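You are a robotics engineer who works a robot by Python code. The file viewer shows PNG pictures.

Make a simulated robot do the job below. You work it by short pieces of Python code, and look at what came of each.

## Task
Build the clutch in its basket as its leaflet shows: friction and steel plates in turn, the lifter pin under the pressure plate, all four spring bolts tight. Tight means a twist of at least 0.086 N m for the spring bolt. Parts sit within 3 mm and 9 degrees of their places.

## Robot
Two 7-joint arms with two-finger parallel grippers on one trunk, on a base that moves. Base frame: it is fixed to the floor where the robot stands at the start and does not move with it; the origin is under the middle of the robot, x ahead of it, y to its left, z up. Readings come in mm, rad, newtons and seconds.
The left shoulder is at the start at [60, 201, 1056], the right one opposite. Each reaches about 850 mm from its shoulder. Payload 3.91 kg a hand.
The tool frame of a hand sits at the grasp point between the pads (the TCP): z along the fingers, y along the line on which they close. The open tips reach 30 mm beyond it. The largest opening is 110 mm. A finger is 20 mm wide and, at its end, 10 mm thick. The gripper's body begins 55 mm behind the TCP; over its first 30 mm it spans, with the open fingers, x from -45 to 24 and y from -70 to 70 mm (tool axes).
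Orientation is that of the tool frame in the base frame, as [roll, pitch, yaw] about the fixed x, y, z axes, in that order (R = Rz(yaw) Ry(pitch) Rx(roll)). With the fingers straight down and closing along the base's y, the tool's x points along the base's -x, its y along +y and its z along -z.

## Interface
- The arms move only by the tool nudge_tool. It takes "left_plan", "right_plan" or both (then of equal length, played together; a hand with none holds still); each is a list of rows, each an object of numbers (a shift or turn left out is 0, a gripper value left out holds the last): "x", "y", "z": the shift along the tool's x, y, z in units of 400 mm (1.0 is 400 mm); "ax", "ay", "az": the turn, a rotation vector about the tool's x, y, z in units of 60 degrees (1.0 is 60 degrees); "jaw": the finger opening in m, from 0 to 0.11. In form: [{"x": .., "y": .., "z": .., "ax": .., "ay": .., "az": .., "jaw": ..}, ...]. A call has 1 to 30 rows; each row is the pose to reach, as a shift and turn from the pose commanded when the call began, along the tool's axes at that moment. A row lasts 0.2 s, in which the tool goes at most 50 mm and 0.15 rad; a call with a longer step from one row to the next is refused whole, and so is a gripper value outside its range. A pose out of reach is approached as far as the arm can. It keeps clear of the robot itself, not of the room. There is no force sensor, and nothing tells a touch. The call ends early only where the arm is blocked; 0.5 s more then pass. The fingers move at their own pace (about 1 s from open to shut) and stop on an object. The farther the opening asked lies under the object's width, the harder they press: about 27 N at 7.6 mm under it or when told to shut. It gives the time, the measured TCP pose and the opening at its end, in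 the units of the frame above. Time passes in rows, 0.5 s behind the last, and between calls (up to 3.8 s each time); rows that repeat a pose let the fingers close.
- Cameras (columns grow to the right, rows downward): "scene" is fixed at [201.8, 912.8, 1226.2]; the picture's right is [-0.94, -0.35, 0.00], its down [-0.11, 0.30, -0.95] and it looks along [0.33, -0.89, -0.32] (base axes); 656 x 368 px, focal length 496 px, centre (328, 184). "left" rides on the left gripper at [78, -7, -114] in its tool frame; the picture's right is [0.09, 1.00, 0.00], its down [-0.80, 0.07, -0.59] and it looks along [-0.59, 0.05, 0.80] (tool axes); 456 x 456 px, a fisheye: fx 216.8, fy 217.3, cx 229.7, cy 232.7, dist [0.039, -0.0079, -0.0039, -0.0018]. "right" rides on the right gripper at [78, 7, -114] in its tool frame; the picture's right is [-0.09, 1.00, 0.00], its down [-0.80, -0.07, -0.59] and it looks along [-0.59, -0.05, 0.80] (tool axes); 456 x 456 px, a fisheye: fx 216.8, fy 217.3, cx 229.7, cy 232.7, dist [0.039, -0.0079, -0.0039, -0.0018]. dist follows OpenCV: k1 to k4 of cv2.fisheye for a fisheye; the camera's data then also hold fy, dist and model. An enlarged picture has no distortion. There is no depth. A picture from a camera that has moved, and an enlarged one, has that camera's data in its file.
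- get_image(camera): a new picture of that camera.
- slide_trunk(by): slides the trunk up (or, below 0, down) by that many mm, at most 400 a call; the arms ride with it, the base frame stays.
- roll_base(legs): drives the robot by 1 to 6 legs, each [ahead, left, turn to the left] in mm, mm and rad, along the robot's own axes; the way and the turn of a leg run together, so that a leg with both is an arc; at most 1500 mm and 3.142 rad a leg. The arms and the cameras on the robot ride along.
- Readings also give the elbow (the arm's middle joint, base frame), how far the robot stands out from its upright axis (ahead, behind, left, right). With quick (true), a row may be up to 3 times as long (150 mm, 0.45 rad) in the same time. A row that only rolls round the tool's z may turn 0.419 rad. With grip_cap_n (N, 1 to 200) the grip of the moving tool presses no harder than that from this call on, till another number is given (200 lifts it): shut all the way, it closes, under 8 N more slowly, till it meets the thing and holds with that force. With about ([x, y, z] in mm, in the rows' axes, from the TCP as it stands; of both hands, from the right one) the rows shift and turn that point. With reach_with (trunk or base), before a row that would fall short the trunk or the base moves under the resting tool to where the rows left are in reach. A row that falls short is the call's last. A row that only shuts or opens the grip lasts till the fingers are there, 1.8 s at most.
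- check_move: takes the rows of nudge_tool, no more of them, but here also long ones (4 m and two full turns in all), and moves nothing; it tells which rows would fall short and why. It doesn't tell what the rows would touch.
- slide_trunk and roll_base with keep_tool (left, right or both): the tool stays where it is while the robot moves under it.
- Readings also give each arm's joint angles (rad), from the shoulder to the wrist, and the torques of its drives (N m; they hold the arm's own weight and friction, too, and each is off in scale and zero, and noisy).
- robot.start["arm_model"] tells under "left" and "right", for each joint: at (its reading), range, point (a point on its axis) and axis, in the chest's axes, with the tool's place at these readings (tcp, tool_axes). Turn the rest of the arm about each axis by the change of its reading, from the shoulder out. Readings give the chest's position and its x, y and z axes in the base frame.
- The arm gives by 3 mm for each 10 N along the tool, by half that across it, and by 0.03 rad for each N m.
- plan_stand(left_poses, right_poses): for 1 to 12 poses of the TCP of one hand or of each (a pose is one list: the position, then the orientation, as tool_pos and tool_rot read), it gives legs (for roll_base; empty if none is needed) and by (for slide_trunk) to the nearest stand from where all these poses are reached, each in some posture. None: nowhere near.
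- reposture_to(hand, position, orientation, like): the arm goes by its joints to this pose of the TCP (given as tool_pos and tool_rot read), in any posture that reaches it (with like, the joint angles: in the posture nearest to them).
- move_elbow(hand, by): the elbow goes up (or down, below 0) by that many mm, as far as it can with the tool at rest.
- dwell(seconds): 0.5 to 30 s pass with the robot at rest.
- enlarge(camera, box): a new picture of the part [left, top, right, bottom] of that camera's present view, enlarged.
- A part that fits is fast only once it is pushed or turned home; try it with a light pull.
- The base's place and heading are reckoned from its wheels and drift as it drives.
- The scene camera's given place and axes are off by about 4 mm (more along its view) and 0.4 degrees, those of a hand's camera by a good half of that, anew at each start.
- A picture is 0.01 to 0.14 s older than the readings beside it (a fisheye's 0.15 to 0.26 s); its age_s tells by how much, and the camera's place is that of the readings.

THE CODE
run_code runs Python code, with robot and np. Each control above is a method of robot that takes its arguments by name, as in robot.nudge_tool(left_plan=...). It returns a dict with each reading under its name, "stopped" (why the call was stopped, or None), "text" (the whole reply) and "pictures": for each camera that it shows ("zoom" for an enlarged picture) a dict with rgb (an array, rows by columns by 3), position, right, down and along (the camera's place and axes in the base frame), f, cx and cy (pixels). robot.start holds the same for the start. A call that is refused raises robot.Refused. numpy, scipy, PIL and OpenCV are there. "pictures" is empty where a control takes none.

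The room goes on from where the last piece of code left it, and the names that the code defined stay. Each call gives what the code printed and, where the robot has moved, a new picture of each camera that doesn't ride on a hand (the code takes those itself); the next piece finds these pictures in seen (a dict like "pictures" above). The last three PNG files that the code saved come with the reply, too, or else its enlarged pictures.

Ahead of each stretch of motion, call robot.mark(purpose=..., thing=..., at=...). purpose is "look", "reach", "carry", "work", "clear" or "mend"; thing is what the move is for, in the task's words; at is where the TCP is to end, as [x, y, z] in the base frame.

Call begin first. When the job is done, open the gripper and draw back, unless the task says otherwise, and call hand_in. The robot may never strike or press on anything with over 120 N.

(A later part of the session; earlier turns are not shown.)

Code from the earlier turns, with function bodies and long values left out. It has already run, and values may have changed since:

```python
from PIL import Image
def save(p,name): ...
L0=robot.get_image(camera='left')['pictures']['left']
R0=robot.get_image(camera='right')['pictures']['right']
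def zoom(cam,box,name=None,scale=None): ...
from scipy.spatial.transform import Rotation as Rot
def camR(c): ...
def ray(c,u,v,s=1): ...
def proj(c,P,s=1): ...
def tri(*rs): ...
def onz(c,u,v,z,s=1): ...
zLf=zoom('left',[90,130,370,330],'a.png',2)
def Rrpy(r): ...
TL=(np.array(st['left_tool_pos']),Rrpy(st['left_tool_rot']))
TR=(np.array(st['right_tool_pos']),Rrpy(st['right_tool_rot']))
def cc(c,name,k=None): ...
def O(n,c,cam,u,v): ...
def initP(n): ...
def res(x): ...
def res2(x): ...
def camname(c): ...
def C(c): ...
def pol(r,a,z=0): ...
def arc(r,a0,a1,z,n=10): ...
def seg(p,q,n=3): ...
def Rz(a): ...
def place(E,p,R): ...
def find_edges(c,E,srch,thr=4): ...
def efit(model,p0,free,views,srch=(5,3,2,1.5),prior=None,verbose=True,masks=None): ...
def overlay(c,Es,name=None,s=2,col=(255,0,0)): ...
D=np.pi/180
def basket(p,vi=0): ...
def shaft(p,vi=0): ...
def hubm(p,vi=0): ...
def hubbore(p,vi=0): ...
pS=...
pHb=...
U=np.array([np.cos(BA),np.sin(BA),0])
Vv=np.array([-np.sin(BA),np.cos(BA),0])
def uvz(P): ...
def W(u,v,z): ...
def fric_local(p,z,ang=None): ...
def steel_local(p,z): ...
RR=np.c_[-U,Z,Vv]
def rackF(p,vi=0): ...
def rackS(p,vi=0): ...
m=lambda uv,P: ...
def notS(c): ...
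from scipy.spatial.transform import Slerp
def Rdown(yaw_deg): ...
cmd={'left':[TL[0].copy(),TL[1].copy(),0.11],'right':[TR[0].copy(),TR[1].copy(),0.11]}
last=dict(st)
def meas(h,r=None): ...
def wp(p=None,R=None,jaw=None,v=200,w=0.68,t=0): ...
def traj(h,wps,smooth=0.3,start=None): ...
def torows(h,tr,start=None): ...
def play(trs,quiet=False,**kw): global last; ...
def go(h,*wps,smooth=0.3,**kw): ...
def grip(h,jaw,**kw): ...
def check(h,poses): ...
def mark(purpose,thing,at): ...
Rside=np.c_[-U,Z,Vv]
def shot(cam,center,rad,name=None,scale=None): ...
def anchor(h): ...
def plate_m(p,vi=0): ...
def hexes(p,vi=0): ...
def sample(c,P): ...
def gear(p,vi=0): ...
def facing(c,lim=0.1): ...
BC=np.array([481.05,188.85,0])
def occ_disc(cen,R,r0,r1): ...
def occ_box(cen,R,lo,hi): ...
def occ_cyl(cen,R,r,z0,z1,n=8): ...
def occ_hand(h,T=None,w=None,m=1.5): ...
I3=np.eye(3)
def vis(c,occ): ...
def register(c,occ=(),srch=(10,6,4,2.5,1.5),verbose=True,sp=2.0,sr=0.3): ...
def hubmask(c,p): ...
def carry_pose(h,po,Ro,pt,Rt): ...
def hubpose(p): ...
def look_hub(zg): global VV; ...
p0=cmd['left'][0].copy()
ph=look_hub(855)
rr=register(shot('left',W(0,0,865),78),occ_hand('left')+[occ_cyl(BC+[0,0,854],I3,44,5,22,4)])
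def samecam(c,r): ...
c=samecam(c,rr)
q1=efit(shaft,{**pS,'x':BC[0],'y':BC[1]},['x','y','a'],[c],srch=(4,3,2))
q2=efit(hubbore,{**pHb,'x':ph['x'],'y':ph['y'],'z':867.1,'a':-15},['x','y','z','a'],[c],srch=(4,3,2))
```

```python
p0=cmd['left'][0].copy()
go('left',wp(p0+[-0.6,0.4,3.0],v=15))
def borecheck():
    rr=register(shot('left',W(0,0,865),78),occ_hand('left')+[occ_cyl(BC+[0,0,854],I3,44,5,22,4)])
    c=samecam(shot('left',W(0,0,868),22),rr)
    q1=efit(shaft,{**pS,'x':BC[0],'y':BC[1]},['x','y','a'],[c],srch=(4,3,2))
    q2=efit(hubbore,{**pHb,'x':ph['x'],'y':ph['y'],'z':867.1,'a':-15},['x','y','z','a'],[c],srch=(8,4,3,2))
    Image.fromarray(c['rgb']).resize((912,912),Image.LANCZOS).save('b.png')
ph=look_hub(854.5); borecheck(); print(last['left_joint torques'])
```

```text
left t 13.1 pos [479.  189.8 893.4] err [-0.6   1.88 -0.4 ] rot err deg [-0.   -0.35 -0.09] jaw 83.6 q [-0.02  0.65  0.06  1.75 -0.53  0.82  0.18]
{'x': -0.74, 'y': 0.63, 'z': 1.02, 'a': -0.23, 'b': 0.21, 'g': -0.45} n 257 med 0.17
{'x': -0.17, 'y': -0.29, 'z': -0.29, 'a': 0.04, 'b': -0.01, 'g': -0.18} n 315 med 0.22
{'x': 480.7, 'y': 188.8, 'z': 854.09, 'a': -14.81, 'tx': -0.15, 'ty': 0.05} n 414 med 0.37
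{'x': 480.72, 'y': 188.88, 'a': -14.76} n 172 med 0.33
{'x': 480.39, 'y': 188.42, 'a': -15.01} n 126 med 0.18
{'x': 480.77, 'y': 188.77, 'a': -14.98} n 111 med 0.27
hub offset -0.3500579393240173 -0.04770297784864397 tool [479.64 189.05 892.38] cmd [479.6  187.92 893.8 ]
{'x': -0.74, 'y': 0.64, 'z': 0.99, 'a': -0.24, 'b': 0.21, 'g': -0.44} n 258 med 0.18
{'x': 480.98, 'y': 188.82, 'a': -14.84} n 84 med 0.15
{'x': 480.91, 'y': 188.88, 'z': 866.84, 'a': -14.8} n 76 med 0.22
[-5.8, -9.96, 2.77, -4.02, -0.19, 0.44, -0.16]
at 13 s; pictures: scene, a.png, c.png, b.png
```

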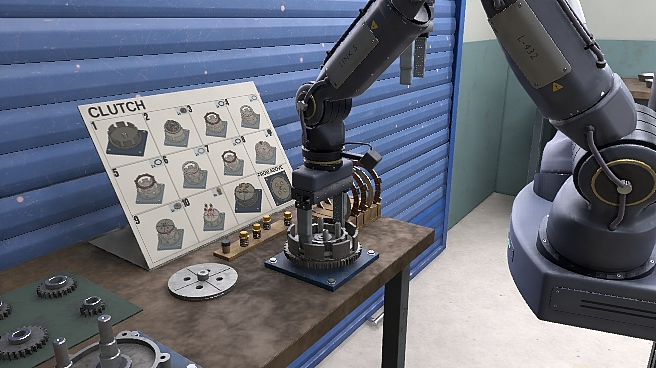

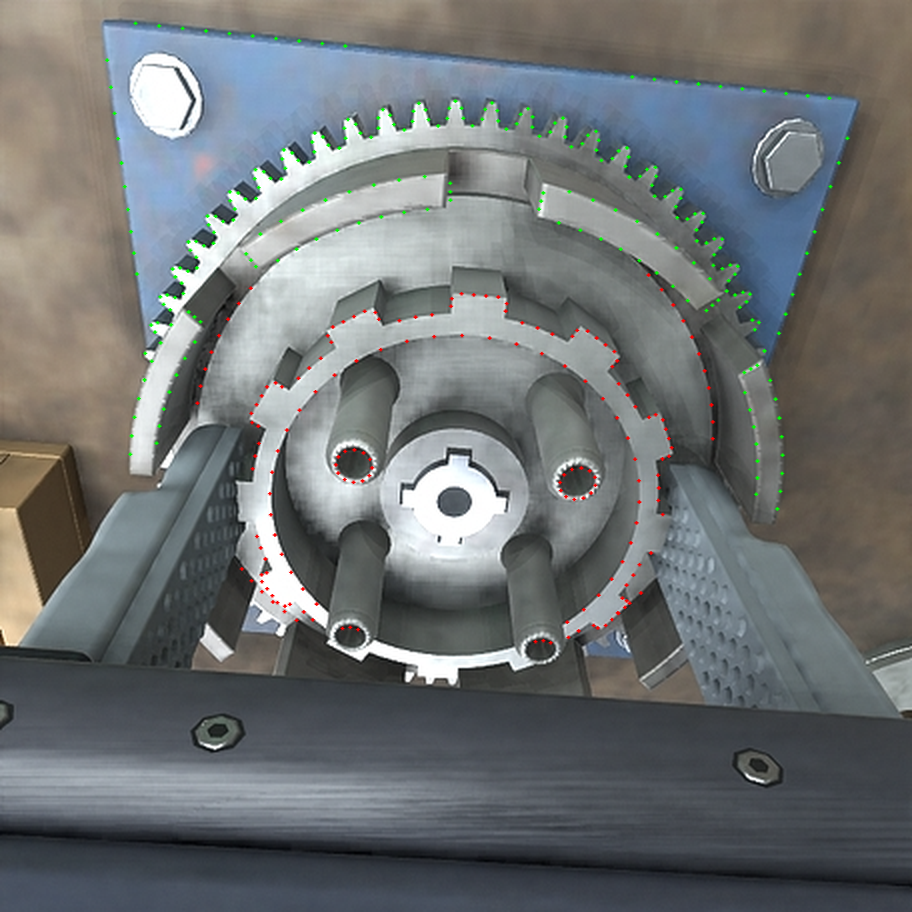

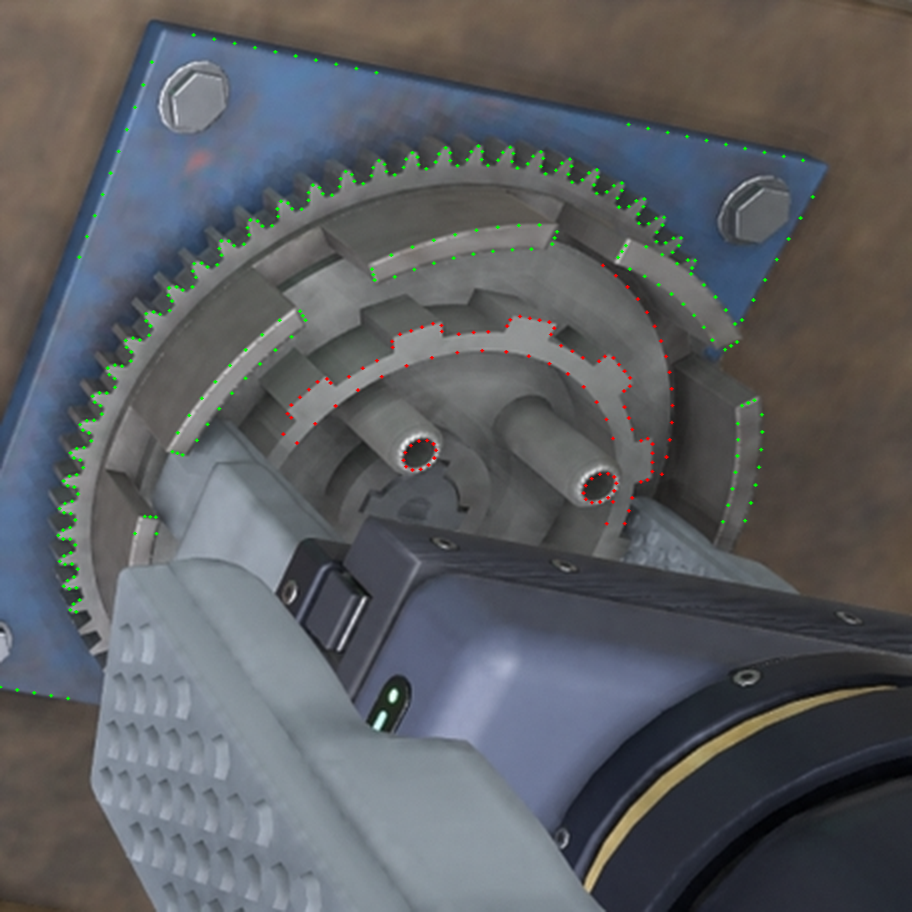

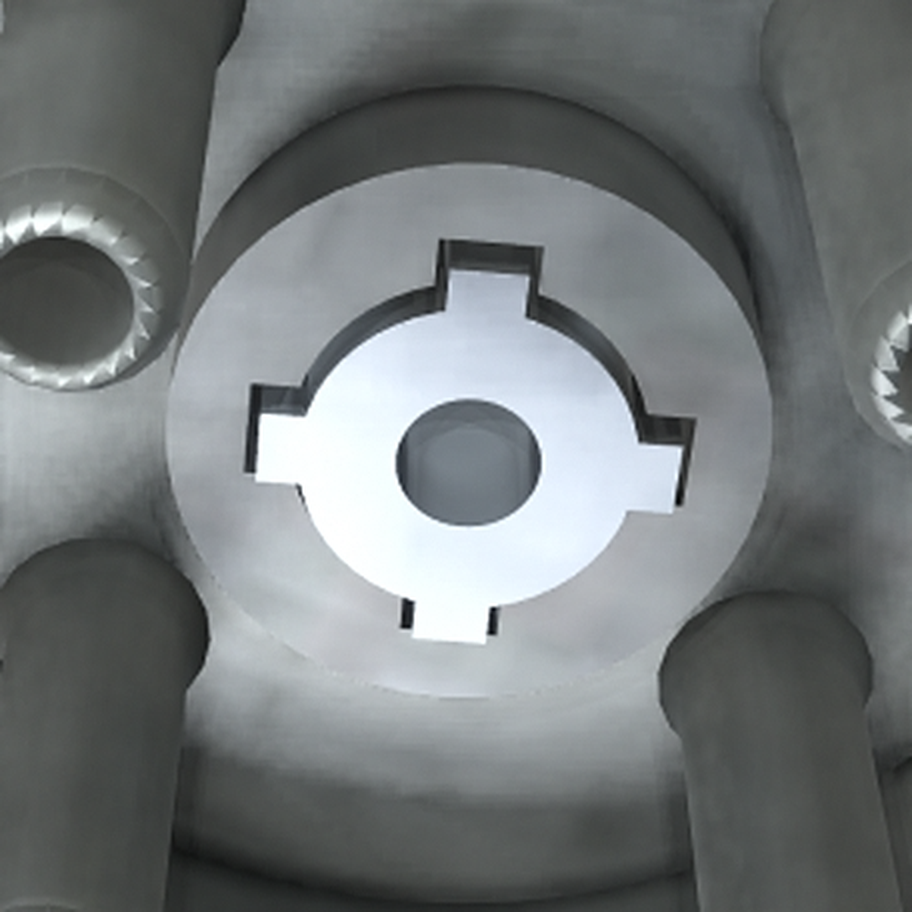

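```python
print('other job',uvz(onz(C(zLf),578,432,827,2)),uvz(onz(C(zLf),521,528,827,2)))
LP=W(10,230,900)
mark('clear','hub',LP)
grip('left',0.0885)
p0=cmd['left'][0].copy()
go('left',wp(p0+[0,0,25],v=60),wp(p0+[0,0,60],v=150),wp(W(5,120,955),Rdown(-22),0.06),wp(LP,Rdown(-28),0.03))
cs=[shot('left',W(0,0,870),80,'a.png'),shot('scene',W(0,0,870),90),shot('right',W(0,0,870),80)]
occH=[occ_cyl(BC+[0,0,854],I3,44,5,22,4)]+occ_hand('left')+occ_hand('right')
VV=[register(cs[0],occH),cs[1],register(cs[2],occH)]
wall=[occ_disc(BC+[0,0,z],I3,55.5,61.5) for z in np.arange(856,880.1,2)]
ms=[(lambda c:(lambda uv,P:hubmask(c,ph)(uv,P)&vis(c,wall)(uv,P)))(c) for c in VV]
ph=efit(hubm,ph,['x','y','z','a','tx','ty'],VV,srch=(3,2,1.5),masks=ms)
for c,n,m in zip(VV,'abc',ms): overlay(c,[hubm(ph)[m(0,hubm(ph)[:,0])]]+([c['E']] if 'E' in c else []),n+'.png',2 if n!='b' else 1.8)
```

```text
other job [-53.83 312.4  827.  ] [ 63.03 312.15 827.  ]
left t 13.8 pos [478.9 190.  893.8] err [-0.7   2.08  0.  ] rot err deg [-0.13 -0.14 -0.09] jaw 88.7 q [-0.02  0.65  0.06  1.75 -0.53  0.83  0.18]
left t 16.5 pos [550.6 407.5 900.4] err [ 0.36 -0.92  0.4 ] rot err deg [-0.4  -0.31 -0.45] jaw 29.7 q [ 0.4   0.76  0.09  1.23 -0.44  1.07 -0.64]
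{'x': -0.89, 'y': 0.58, 'z': 1.4, 'a': -0.15, 'b': -0.32, 'g': -0.68} n 313 med 0.17
{'x': -0.24, 'y': -0.43, 'z': -0.47, 'a': -0.18, 'b': 0.28, 'g': -0.18} n 346 med 0.2
{'x': 480.45, 'y': 188.91, 'z': 854.01, 'a': -14.83, 'tx': 0.12, 'ty': -0.08} n 590 med 0.3
at 16 s; pictures: scene, a.png, b.png, c.png
```

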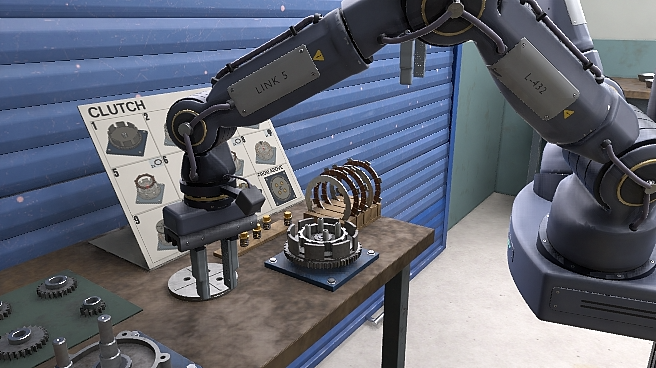

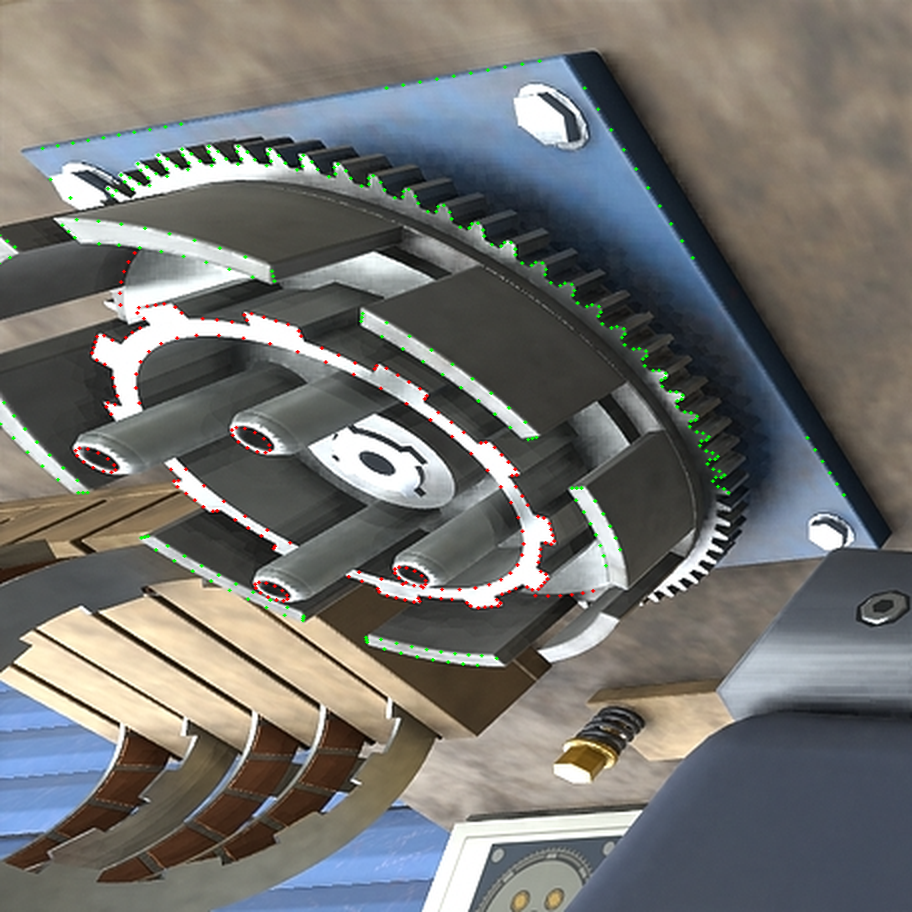

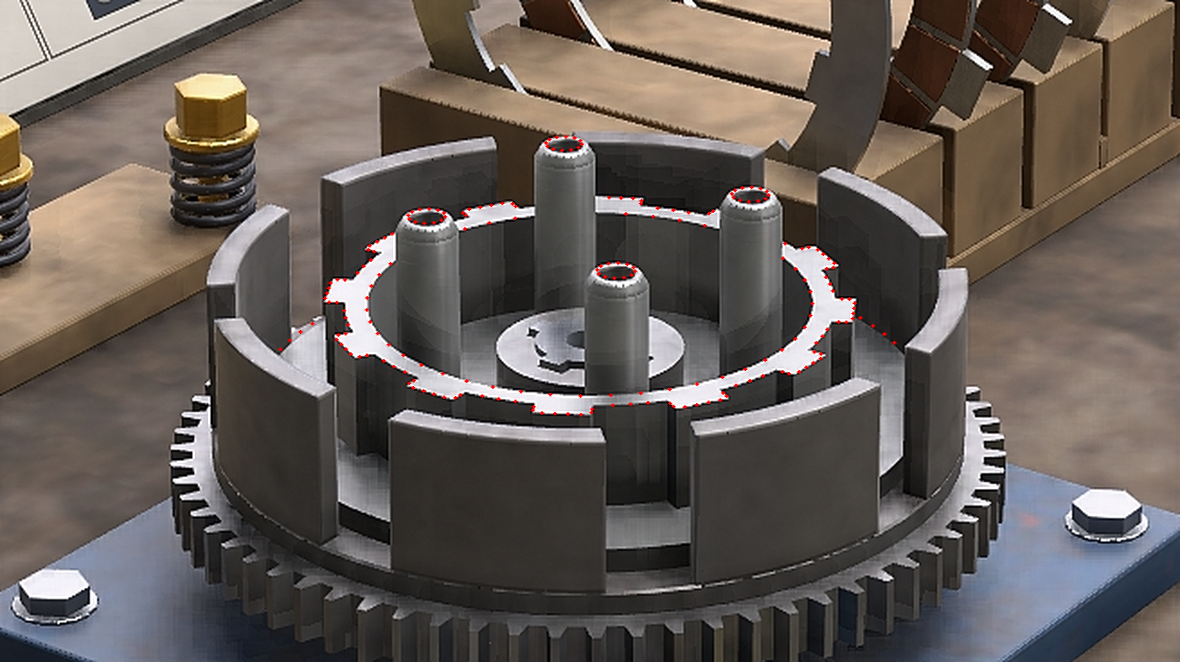

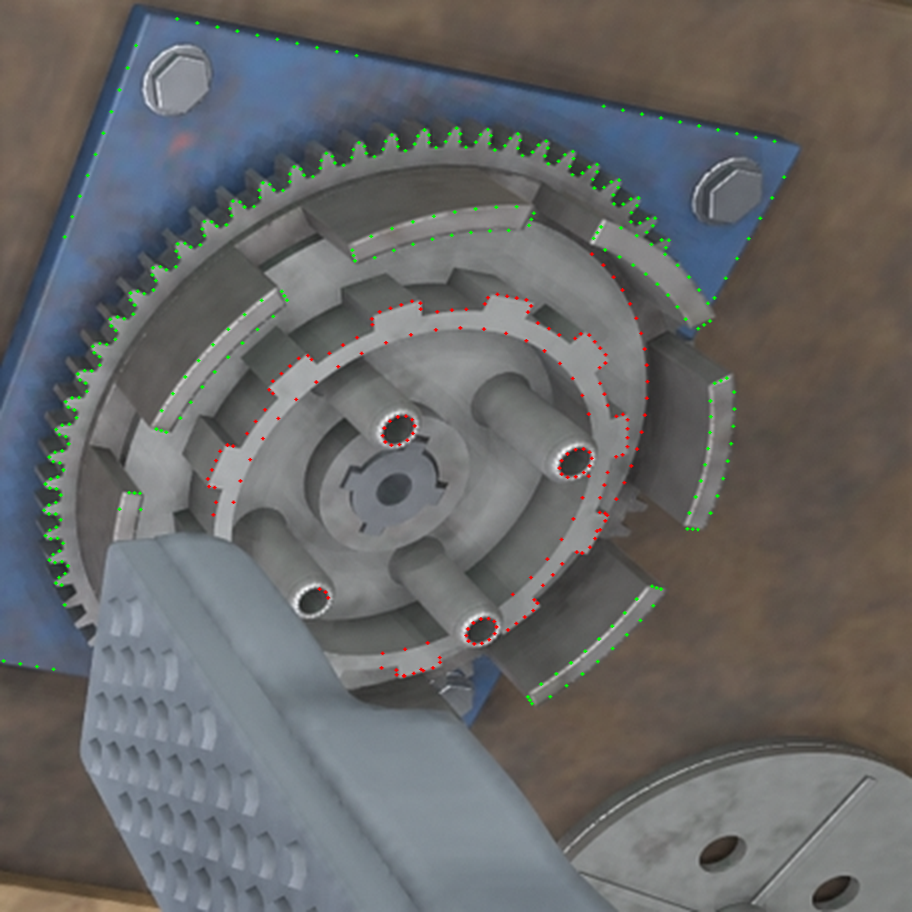

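```python
mark('reach','friction plate',W(69,-249.5,933.6))
go('right',wp(W(10,-270,1080),Rot.from_rotvec(-Rside[:,0]*0).as_matrix()@Slerp([0,1],Rot.from_matrix([cmd['right'][1],Rside]))(0.6).as_matrix(),0.06,v=220),wp(W(66,-300,950),Rside,0.026),wp(W(69,-285,933.6),v=100),wp(W(69,-270,933.6),v=80))
c1=shot('right',W(69,-224,900),75,'a.png')
c2=shot('scene',W(69,-224,915),80,'b.png')
g=robot.get_image(camera='right')['pictures']['right']; Image.fromarray(g['rgb']).resize((912,912)).save('c.png')
```

```text
right t 21.9 pos [477.5 -90.6 934.2] err [-0.32 -0.79  0.6 ] rot err deg [ 0.22 -0.   -0.05] jaw 26.3 q [ 0.83  1.06  0.66  1.85  0.96  0.84 -1.06]
at 22 s; pictures: scene, a.png, b.png, c.png
```

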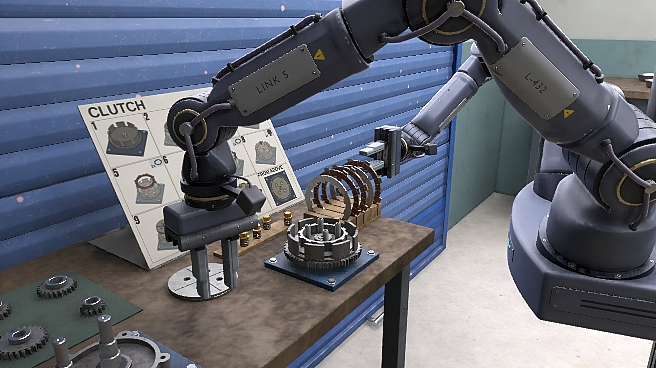

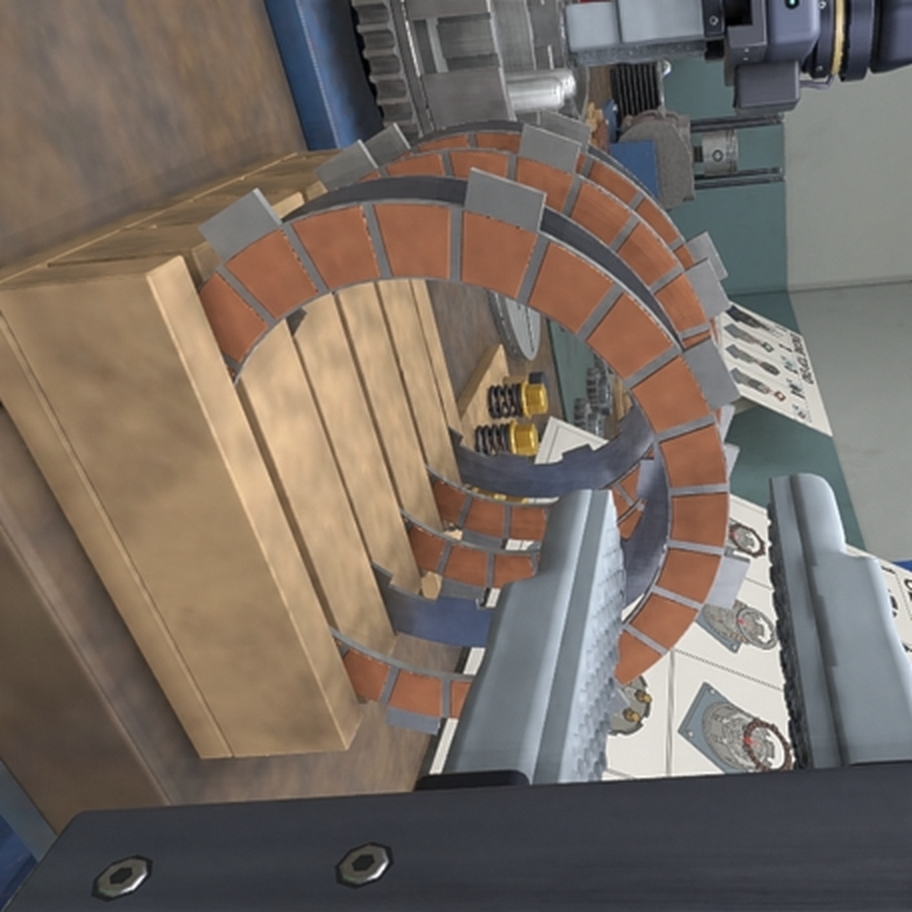

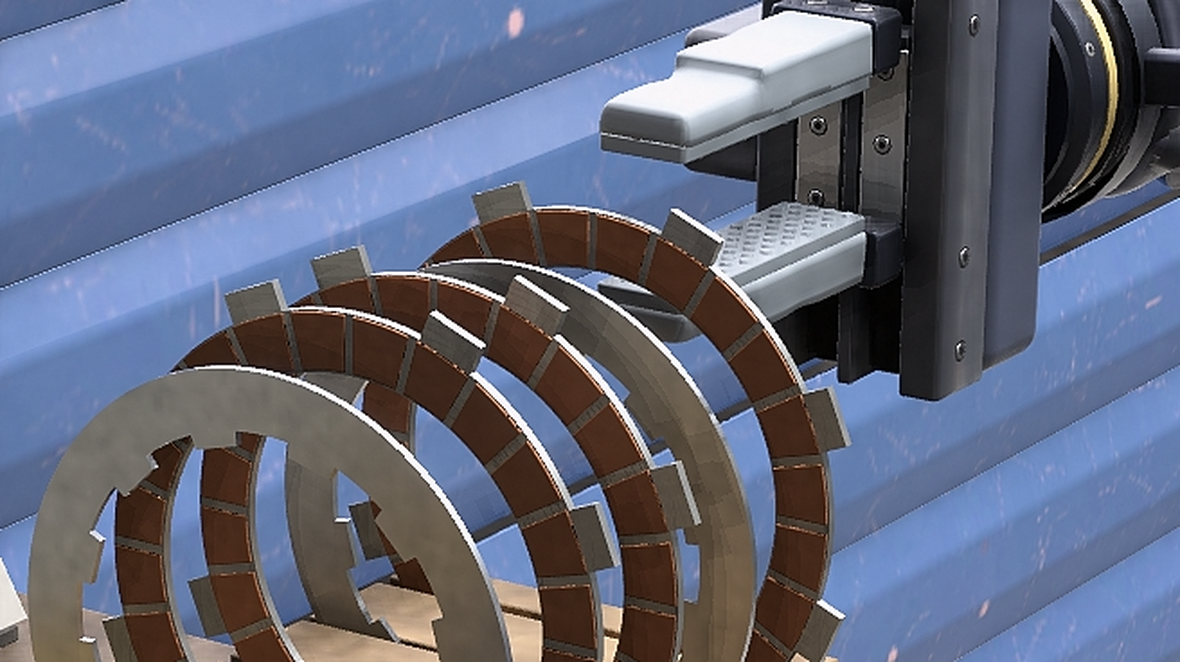

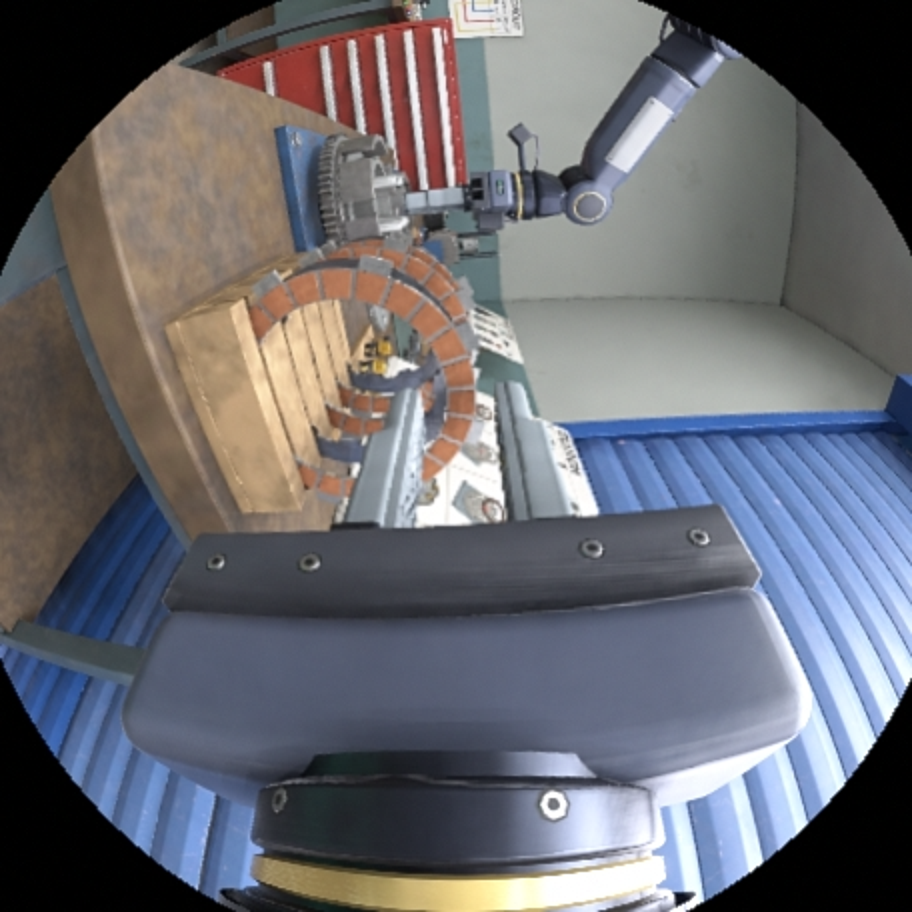

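```python
FD=dict(ro=55.1,ri=43.1,rt=60.6,wt=6.0,a=0); SD=dict(ro=54.7,ri=42.9,rt=39.8,wt=5.0,a=0)
FL=fric_local(FD,0); SL=steel_local(SD,0); TH={'F':3.0,'S':2.0}
def ringfit(kind,p0,R0,views,occ,free='xyzabg',srch=(8,5,3,2,1.5),verbose=True,prior=None,names=None):
    """p0,R0: mid-plane pose. Each view is fitted with the face that it sees."""
    L=FL if kind=='F' else SL; t=TH[kind]/2
    sg=[np.sign((c['position']-p0)@R0[:,2]) for c in views]
    def pose(p): return p0+[p['x'],p['y'],p['z']],Rot.from_rotvec(np.array([p['a'],p['b'],p['g']])*D).as_matrix()@R0
    def model(p,vi): return place(L+[0,0,sg[vi]*t],*pose(p))
    ms=[(lambda c:(lambda uv,P:vis(c,occ)(uv,P)&(P[:,2]>855)))(c) for c in views]
    p=efit(model,dict(x=0,y=0,z=0,a=0,b=0,g=0),list(free),views,srch=srch,masks=ms,verbose=verbose,prior=prior)
    if names:
        for vi,(c,n) in enumerate(zip(views,names)):
            E=model(p,vi); overlay(c,[E[ms[vi](0,E[:,0])]]+([c['E']] if 'E' in c else []),n+'.png',1.8 if c['cam']=='scene' else 2)
    return pose(p)
def rackpose(kind,v): return (W(69.1,v,885.16),RR@Rz(22.5*D)) if kind=='F' else (W(69.3,v,881.26),RR@Rz(15*D))
def intool(c,P): return (np.array(P)-c['tool'][0])@c['tool'][1]
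P1,Q1=ringfit('F',*rackpose('F',-224),[c1],occ_hand('right'),names='a')
print(uvz(P1),intool(c1,P1),Q1[:,2]@c1['tool'][1])
occR=[occ_disc(*rackpose(k,v),39,61) for k,v in (('S',-112),('F',-140),('F',-168),('S',-196))]
P2,Q2=ringfit('F',*rackpose('F',-224),[c2],occR,free='xz',srch=(4,3,2),names='b'); print(uvz(P2))
def tipcorners(T,w): return np.array([T[0]+T[1]@[sx*9.5,sy*(w/2+.6),30] for sx in(1,-1) for sy in(1,-1)])
print(proj(c2,tipcorners(meas('right'),26.3),1.8)); print(proj(c1,tipcorners(meas('right'),26.3),2))
```

```text
{'x': 0.05, 'y': 1.57, 'z': 1.88, 'a': -0.18, 'b': 0.02, 'g': -0.1} n 141 med 0.29
[  68.74 -222.47  887.04] [  0.15 -47.35  48.2 ] [-0.   -0.01  1.  ]
{'x': -0.38, 'z': 0.07} n 100 med 0.11
[  68.73 -224.1   885.23]
[[683.89 161.31]
 [680.49 294.68]
 [602.32 146.86]
 [599.61 279.04]]
[[764.11 479.71]
 [605.78 491.36]
 [767.9  573.66]
 [620.09 583.73]]
at 22 s; pictures: a.png, b.png
```

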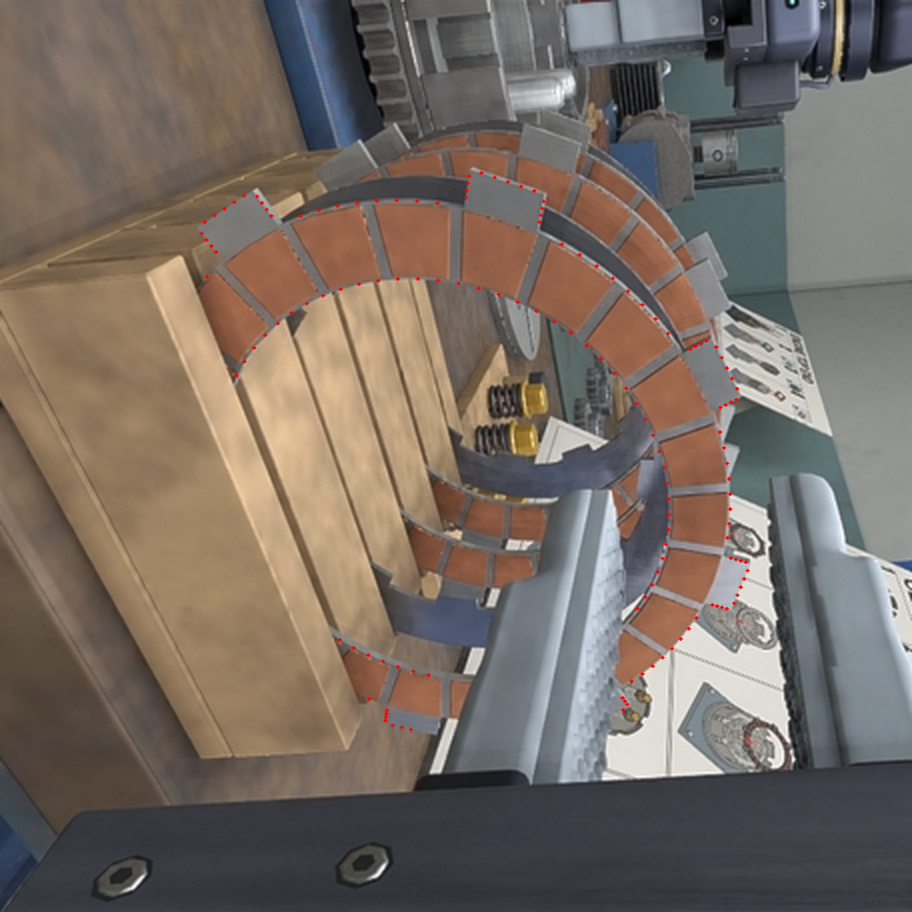

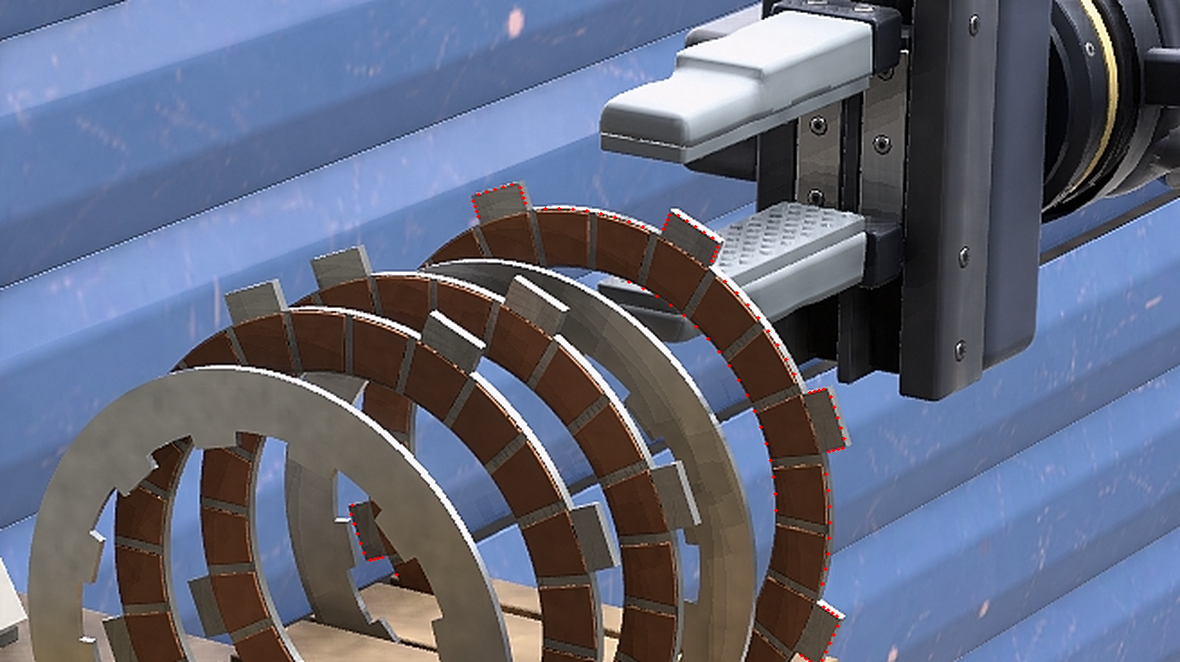

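```python
p0=cmd['right'][0].copy()
go('right',wp(p0+20.8*Vv,v=50,jaw=0.021))
c1=shot('right',W(69,-224,900),75)
P1,Q1=ringfit('F',*rackpose('F',-224),[c1],occ_hand('right'),names='a')
print(uvz(P1),intool(c1,P1),Q1[:,2]@c1['tool'][1])
c2=shot('scene',W(69,-224,925),60,'b.png')
c3=shot('right',W(69,-224,933),22,'c.png')
print(proj(c2,tipcorners(meas('right'),last['right_grip_width']),1.8)); print(proj(c3,tipcorners(meas('right'),last['right_grip_width']),2))
```

```text
right t 23.0 pos [483.2 -72.3 934.6] err [-0.   -2.58  1.  ] rot err deg [0.24 0.05 0.07] jaw 21.0 q [ 0.79  1.09  0.67  1.84  0.99  0.79 -1.08]
{'x': 0.67, 'y': 2.59, 'z': 1.49, 'a': -0.64, 'b': 0.34, 'g': 0.01} n 124 med 0.37
[  69.07 -221.32  886.65] [  0.46 -48.06  30.19] [-0.   -0.02  1.  ]
[[629.5  235.93]
 [627.17 344.99]
 [547.3  221.11]
 [545.54 329.18]]
[[701.5  270.46]
 [250.5  305.37]
 [717.84 600.27]
 [296.84 630.56]]
at 23 s; pictures: scene, a.png, b.png, c.png
```

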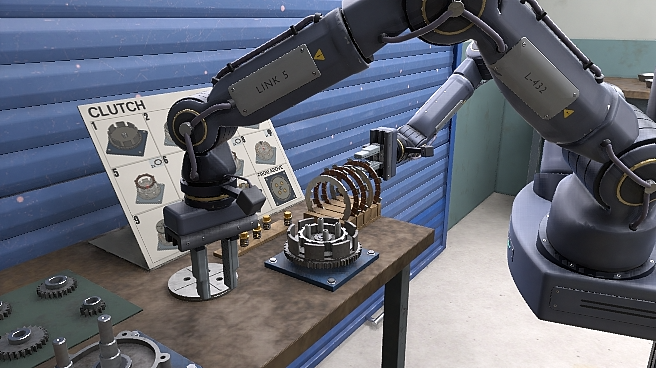

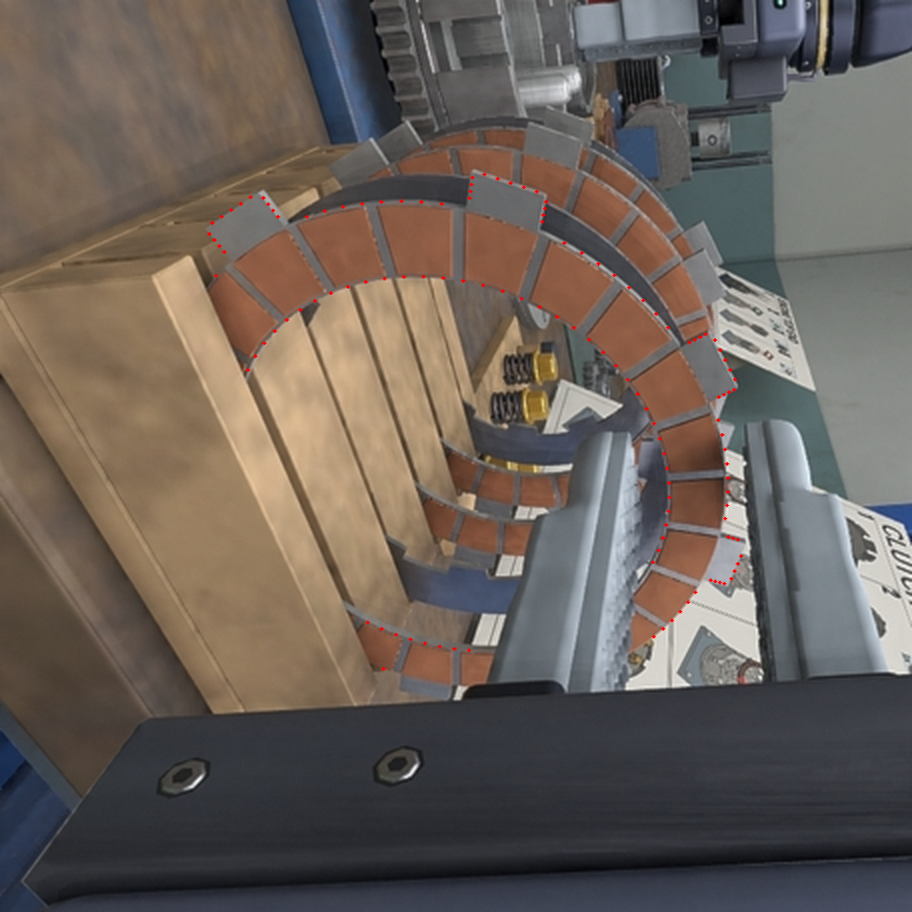

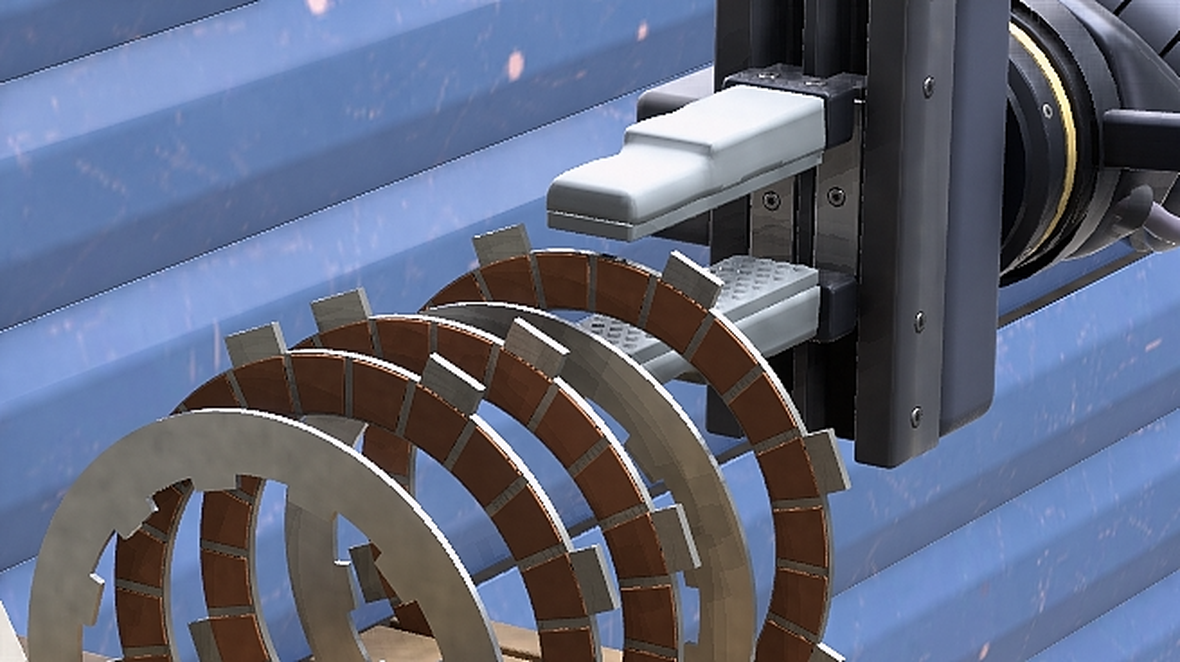

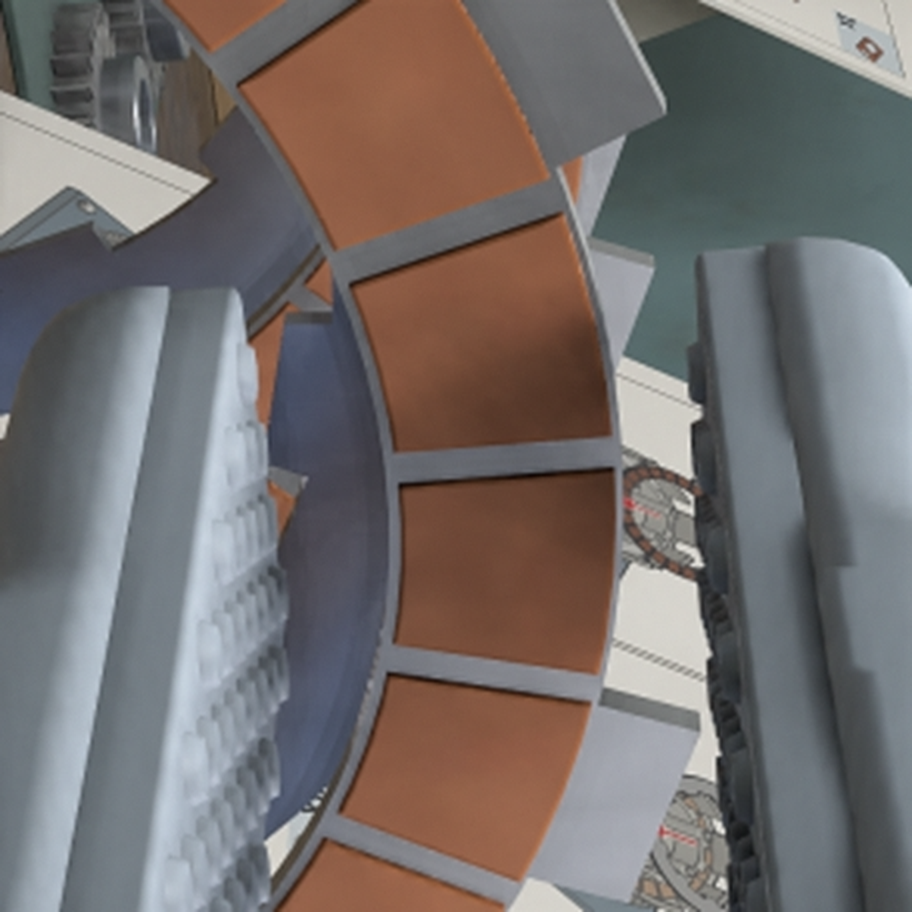

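```python
MOUNT={h:(T[1].T@(g['position']-T[0]),T[1].T@camR(g)) for h,T,g in (('left',TL,L0),('right',TR,R0))}
print(MOUNT)
def toolof(z,h):
    R=camR(z)@MOUNT[h][1].T; return np.array(z['position'])-R@MOUNT[h][0],R
def shot(cam,center,rad,name=None,scale=None):
    g=robot.get_image(camera=cam)['pictures'][cam]; g['cam']=cam; gc=C(g)
    uv=proj(gc,center)[0]; d=np.linalg.norm(np.array(center)-gc['position']); rp=rad/d*g['f']
    H,Wd=g['rgb'].shape[:2]
    if cam=='scene': hw=max(rp,55); hh=hw*368/656
    else: hw=hh=max(rp,30)
    cx=np.clip(uv[0],hw,Wd-hw); cy=np.clip(uv[1],hh,H-hh)
    z=zoom(cam,[cx-hw,cy-hh,cx+hw,cy+hh],name,scale or (1.8 if cam=='scene' else 2)); z['cam']=cam
    if cam!='scene': z['tool']=toolof(z,cam)
    o=C(z); o['raw']=z; return o
for c in (c1,c3): c['tool']=toolof(c['raw'],'right'); print(c['tool'][0],meas('right')[0])
print(intool(c1,P1),proj(c3,tipcorners(c3['tool'],21),2))
g=robot.get_image(camera='right'); print(g.keys(), g['text'])
```

```text
{'left': (array([  77.02,   -7.89, -112.44]), array([[ 0.09, -0.8 , -0.59],
       [ 1.  ,  0.07,  0.05],
       [ 0.  , -0.6 ,  0.8 ]])), 'right': (array([  77.3 ,    6.31, -114.6 ]), array([[-0.09, -0.8 , -0.59],
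       [ 1.  , -0.07, -0.05],
       [-0.  , -0.59,  0.8 ]]))}
[482.19 -71.96 934.19] [483.2 -72.3 934.6]
[482.19 -71.96 934.19] [483.2 -72.3 934.6]
[ -0.68 -47.62  30.18] [[691.75 251.58]
 [239.21 286.03]
 [708.01 583.91]
 [285.64 613.83]]
dict_keys(['stopped', 'text', 'taken', 'pictures']) taken
at 23 s; pictures: none, as the robot has not moved
```

```python
p0=cmd['right'][0].copy()
go('right',wp(p0+3.2*Vv+[0,0,1.0],v=20))
grip('right',0.0)
c1=shot('right',W(69,-224,900),75)
P1,Q1=ringfit('F',*rackpose('F',-224),[c1],occ_hand('right'),names='a')
print(uvz(P1),intool(c1,P1),Q1[:,2]@c1['tool'][1])
c2=shot('scene',W(69,-224,925),60,'b.png')
c3=shot('right',W(69,-224,933),22,'c.png')
```

```text
right t 23.9 pos [483.2 -66.9 935. ] err [-0.83 -0.27  0.4 ] rot err deg [0.24 0.05 0.07] jaw 21.0 q [ 0.79  1.09  0.68  1.85  1.    0.78 -1.09]
right t 24.7 pos [483.3 -67.2 935.1] err [-0.73 -0.57  0.5 ] rot err deg [0.16 0.19 0.13] jaw 10.3 q [ 0.79  1.09  0.68  1.85  1.    0.78 -1.08]
{'x': -1.55, 'y': 0.38, 'z': 2.12, 'a': -0.44, 'b': 0.05, 'g': 0.04} n 92 med 0.23
[  67.5  -224.04  887.28] [ -1.43 -48.09  23.45] [-0.   -0.01  1.  ]
at 25 s; pictures: scene, a.png, b.png, c.png
```

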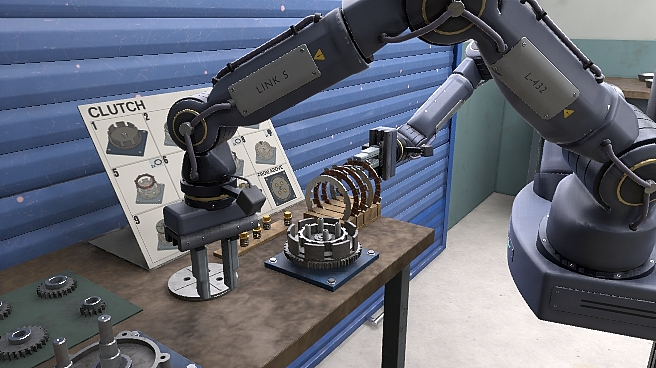

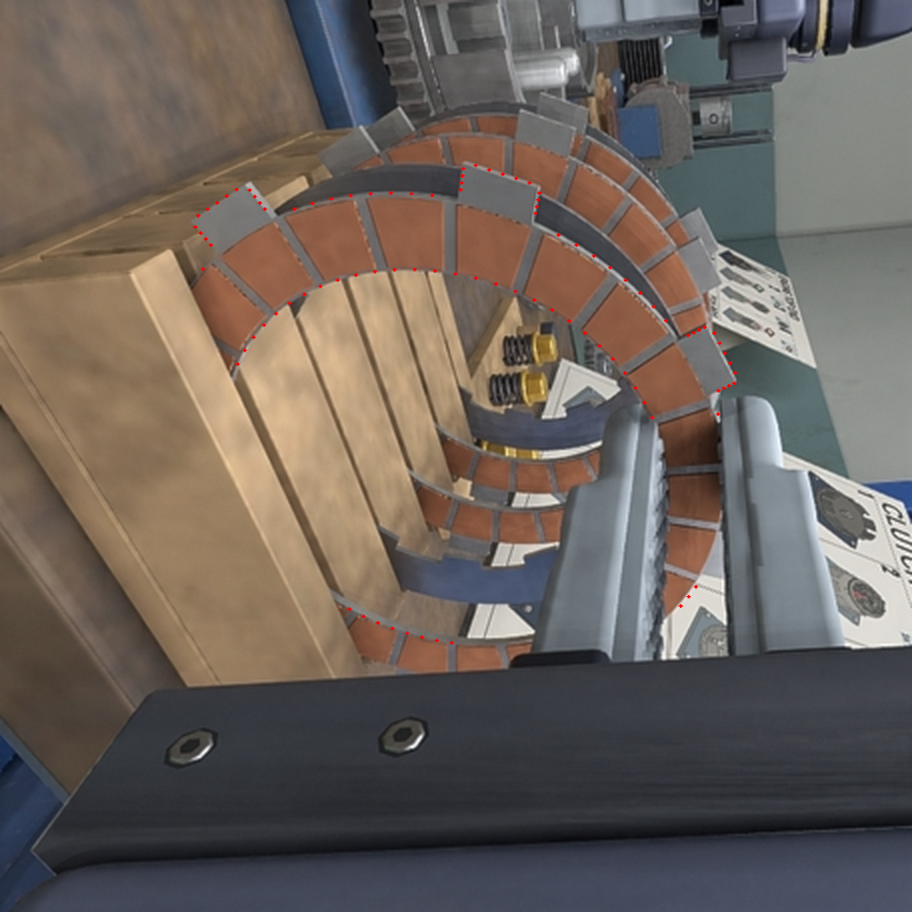

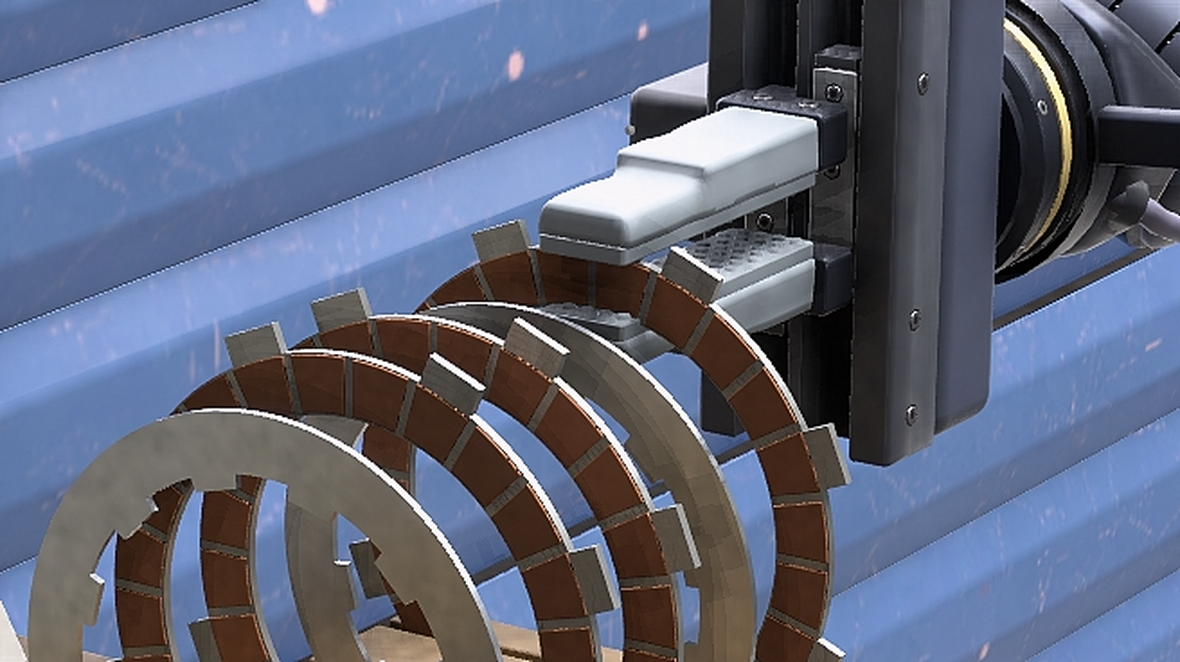

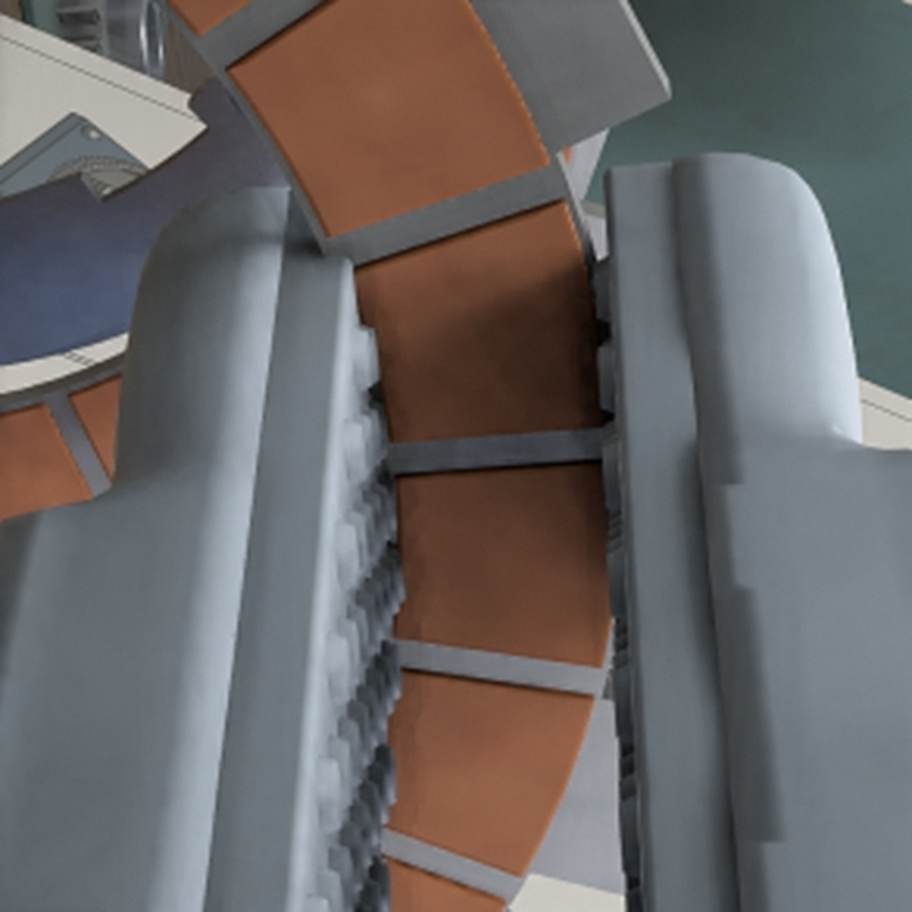

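```python
def Rphi(phi,yaw=0): return Rz(yaw*D)@Rot.from_rotvec(-U*phi*D).as_matrix()@Rside
print(Rphi(90)-Rdown(-15))
held=dict(kind='F',p=intool(c1,P1),R=c1['tool'][1].T@Q1)
def heldpose(T): return T[0]+T[1]@held['p'],T[1]@held['R']
def inhand(h='right',name='a',upd=True,srch=(8,5,3,2,1.5)):
    c=shot(h,heldpose(meas(h))[0],72)
    P,Q=ringfit(held['kind'],*heldpose(c['tool']),[c],occ_hand(h,c['tool']),names=name,srch=srch)
    p,R=intool(c,P),c['tool'][1].T@Q
    print('in tool',p,'normal',R[:,2],'change deg',Rot.from_matrix(R@held['R'].T).as_rotvec()/D,'grip pt z',p[2]+R[1,2]*p[1]/R[2,2])
    if upd: held['p'],held['R']=p,R
    return c
mark('carry','friction plate',W(-19,45,912))
p0=cmd['right'][0].copy()
go('right',wp(p0+[0,0,36],v=80),wp(W(60,-238,1020),Rphi(50),v=150))
c=inhand()
c2=shot('scene',heldpose(meas('right'))[0],100,'b.png')
```

```text
[[-0.  0.  0.]
 [ 0.  0.  0.]
 [-0.  0.  0.]]
right t 27.4 pos [ 475.6  -56.2 1019.7] err [-1.81  0.37 -0.3 ] rot err deg [-0.14  0.04  0.07] jaw 10.2 q [-0.02  0.44  0.17  1.82  0.35  0.69  0.15]
{'x': 0.09, 'y': -0.02, 'z': -0.92, 'a': 0.47, 'b': 0.11, 'g': -0.16} n 156 med 0.24
in tool [ -1.53 -48.68  24.16] normal [ 0. -0.  1.] change deg [-0.42  0.07  0.27] grip pt z 24.157873795505825
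at 27 s; pictures: scene, a.png, b.png
```

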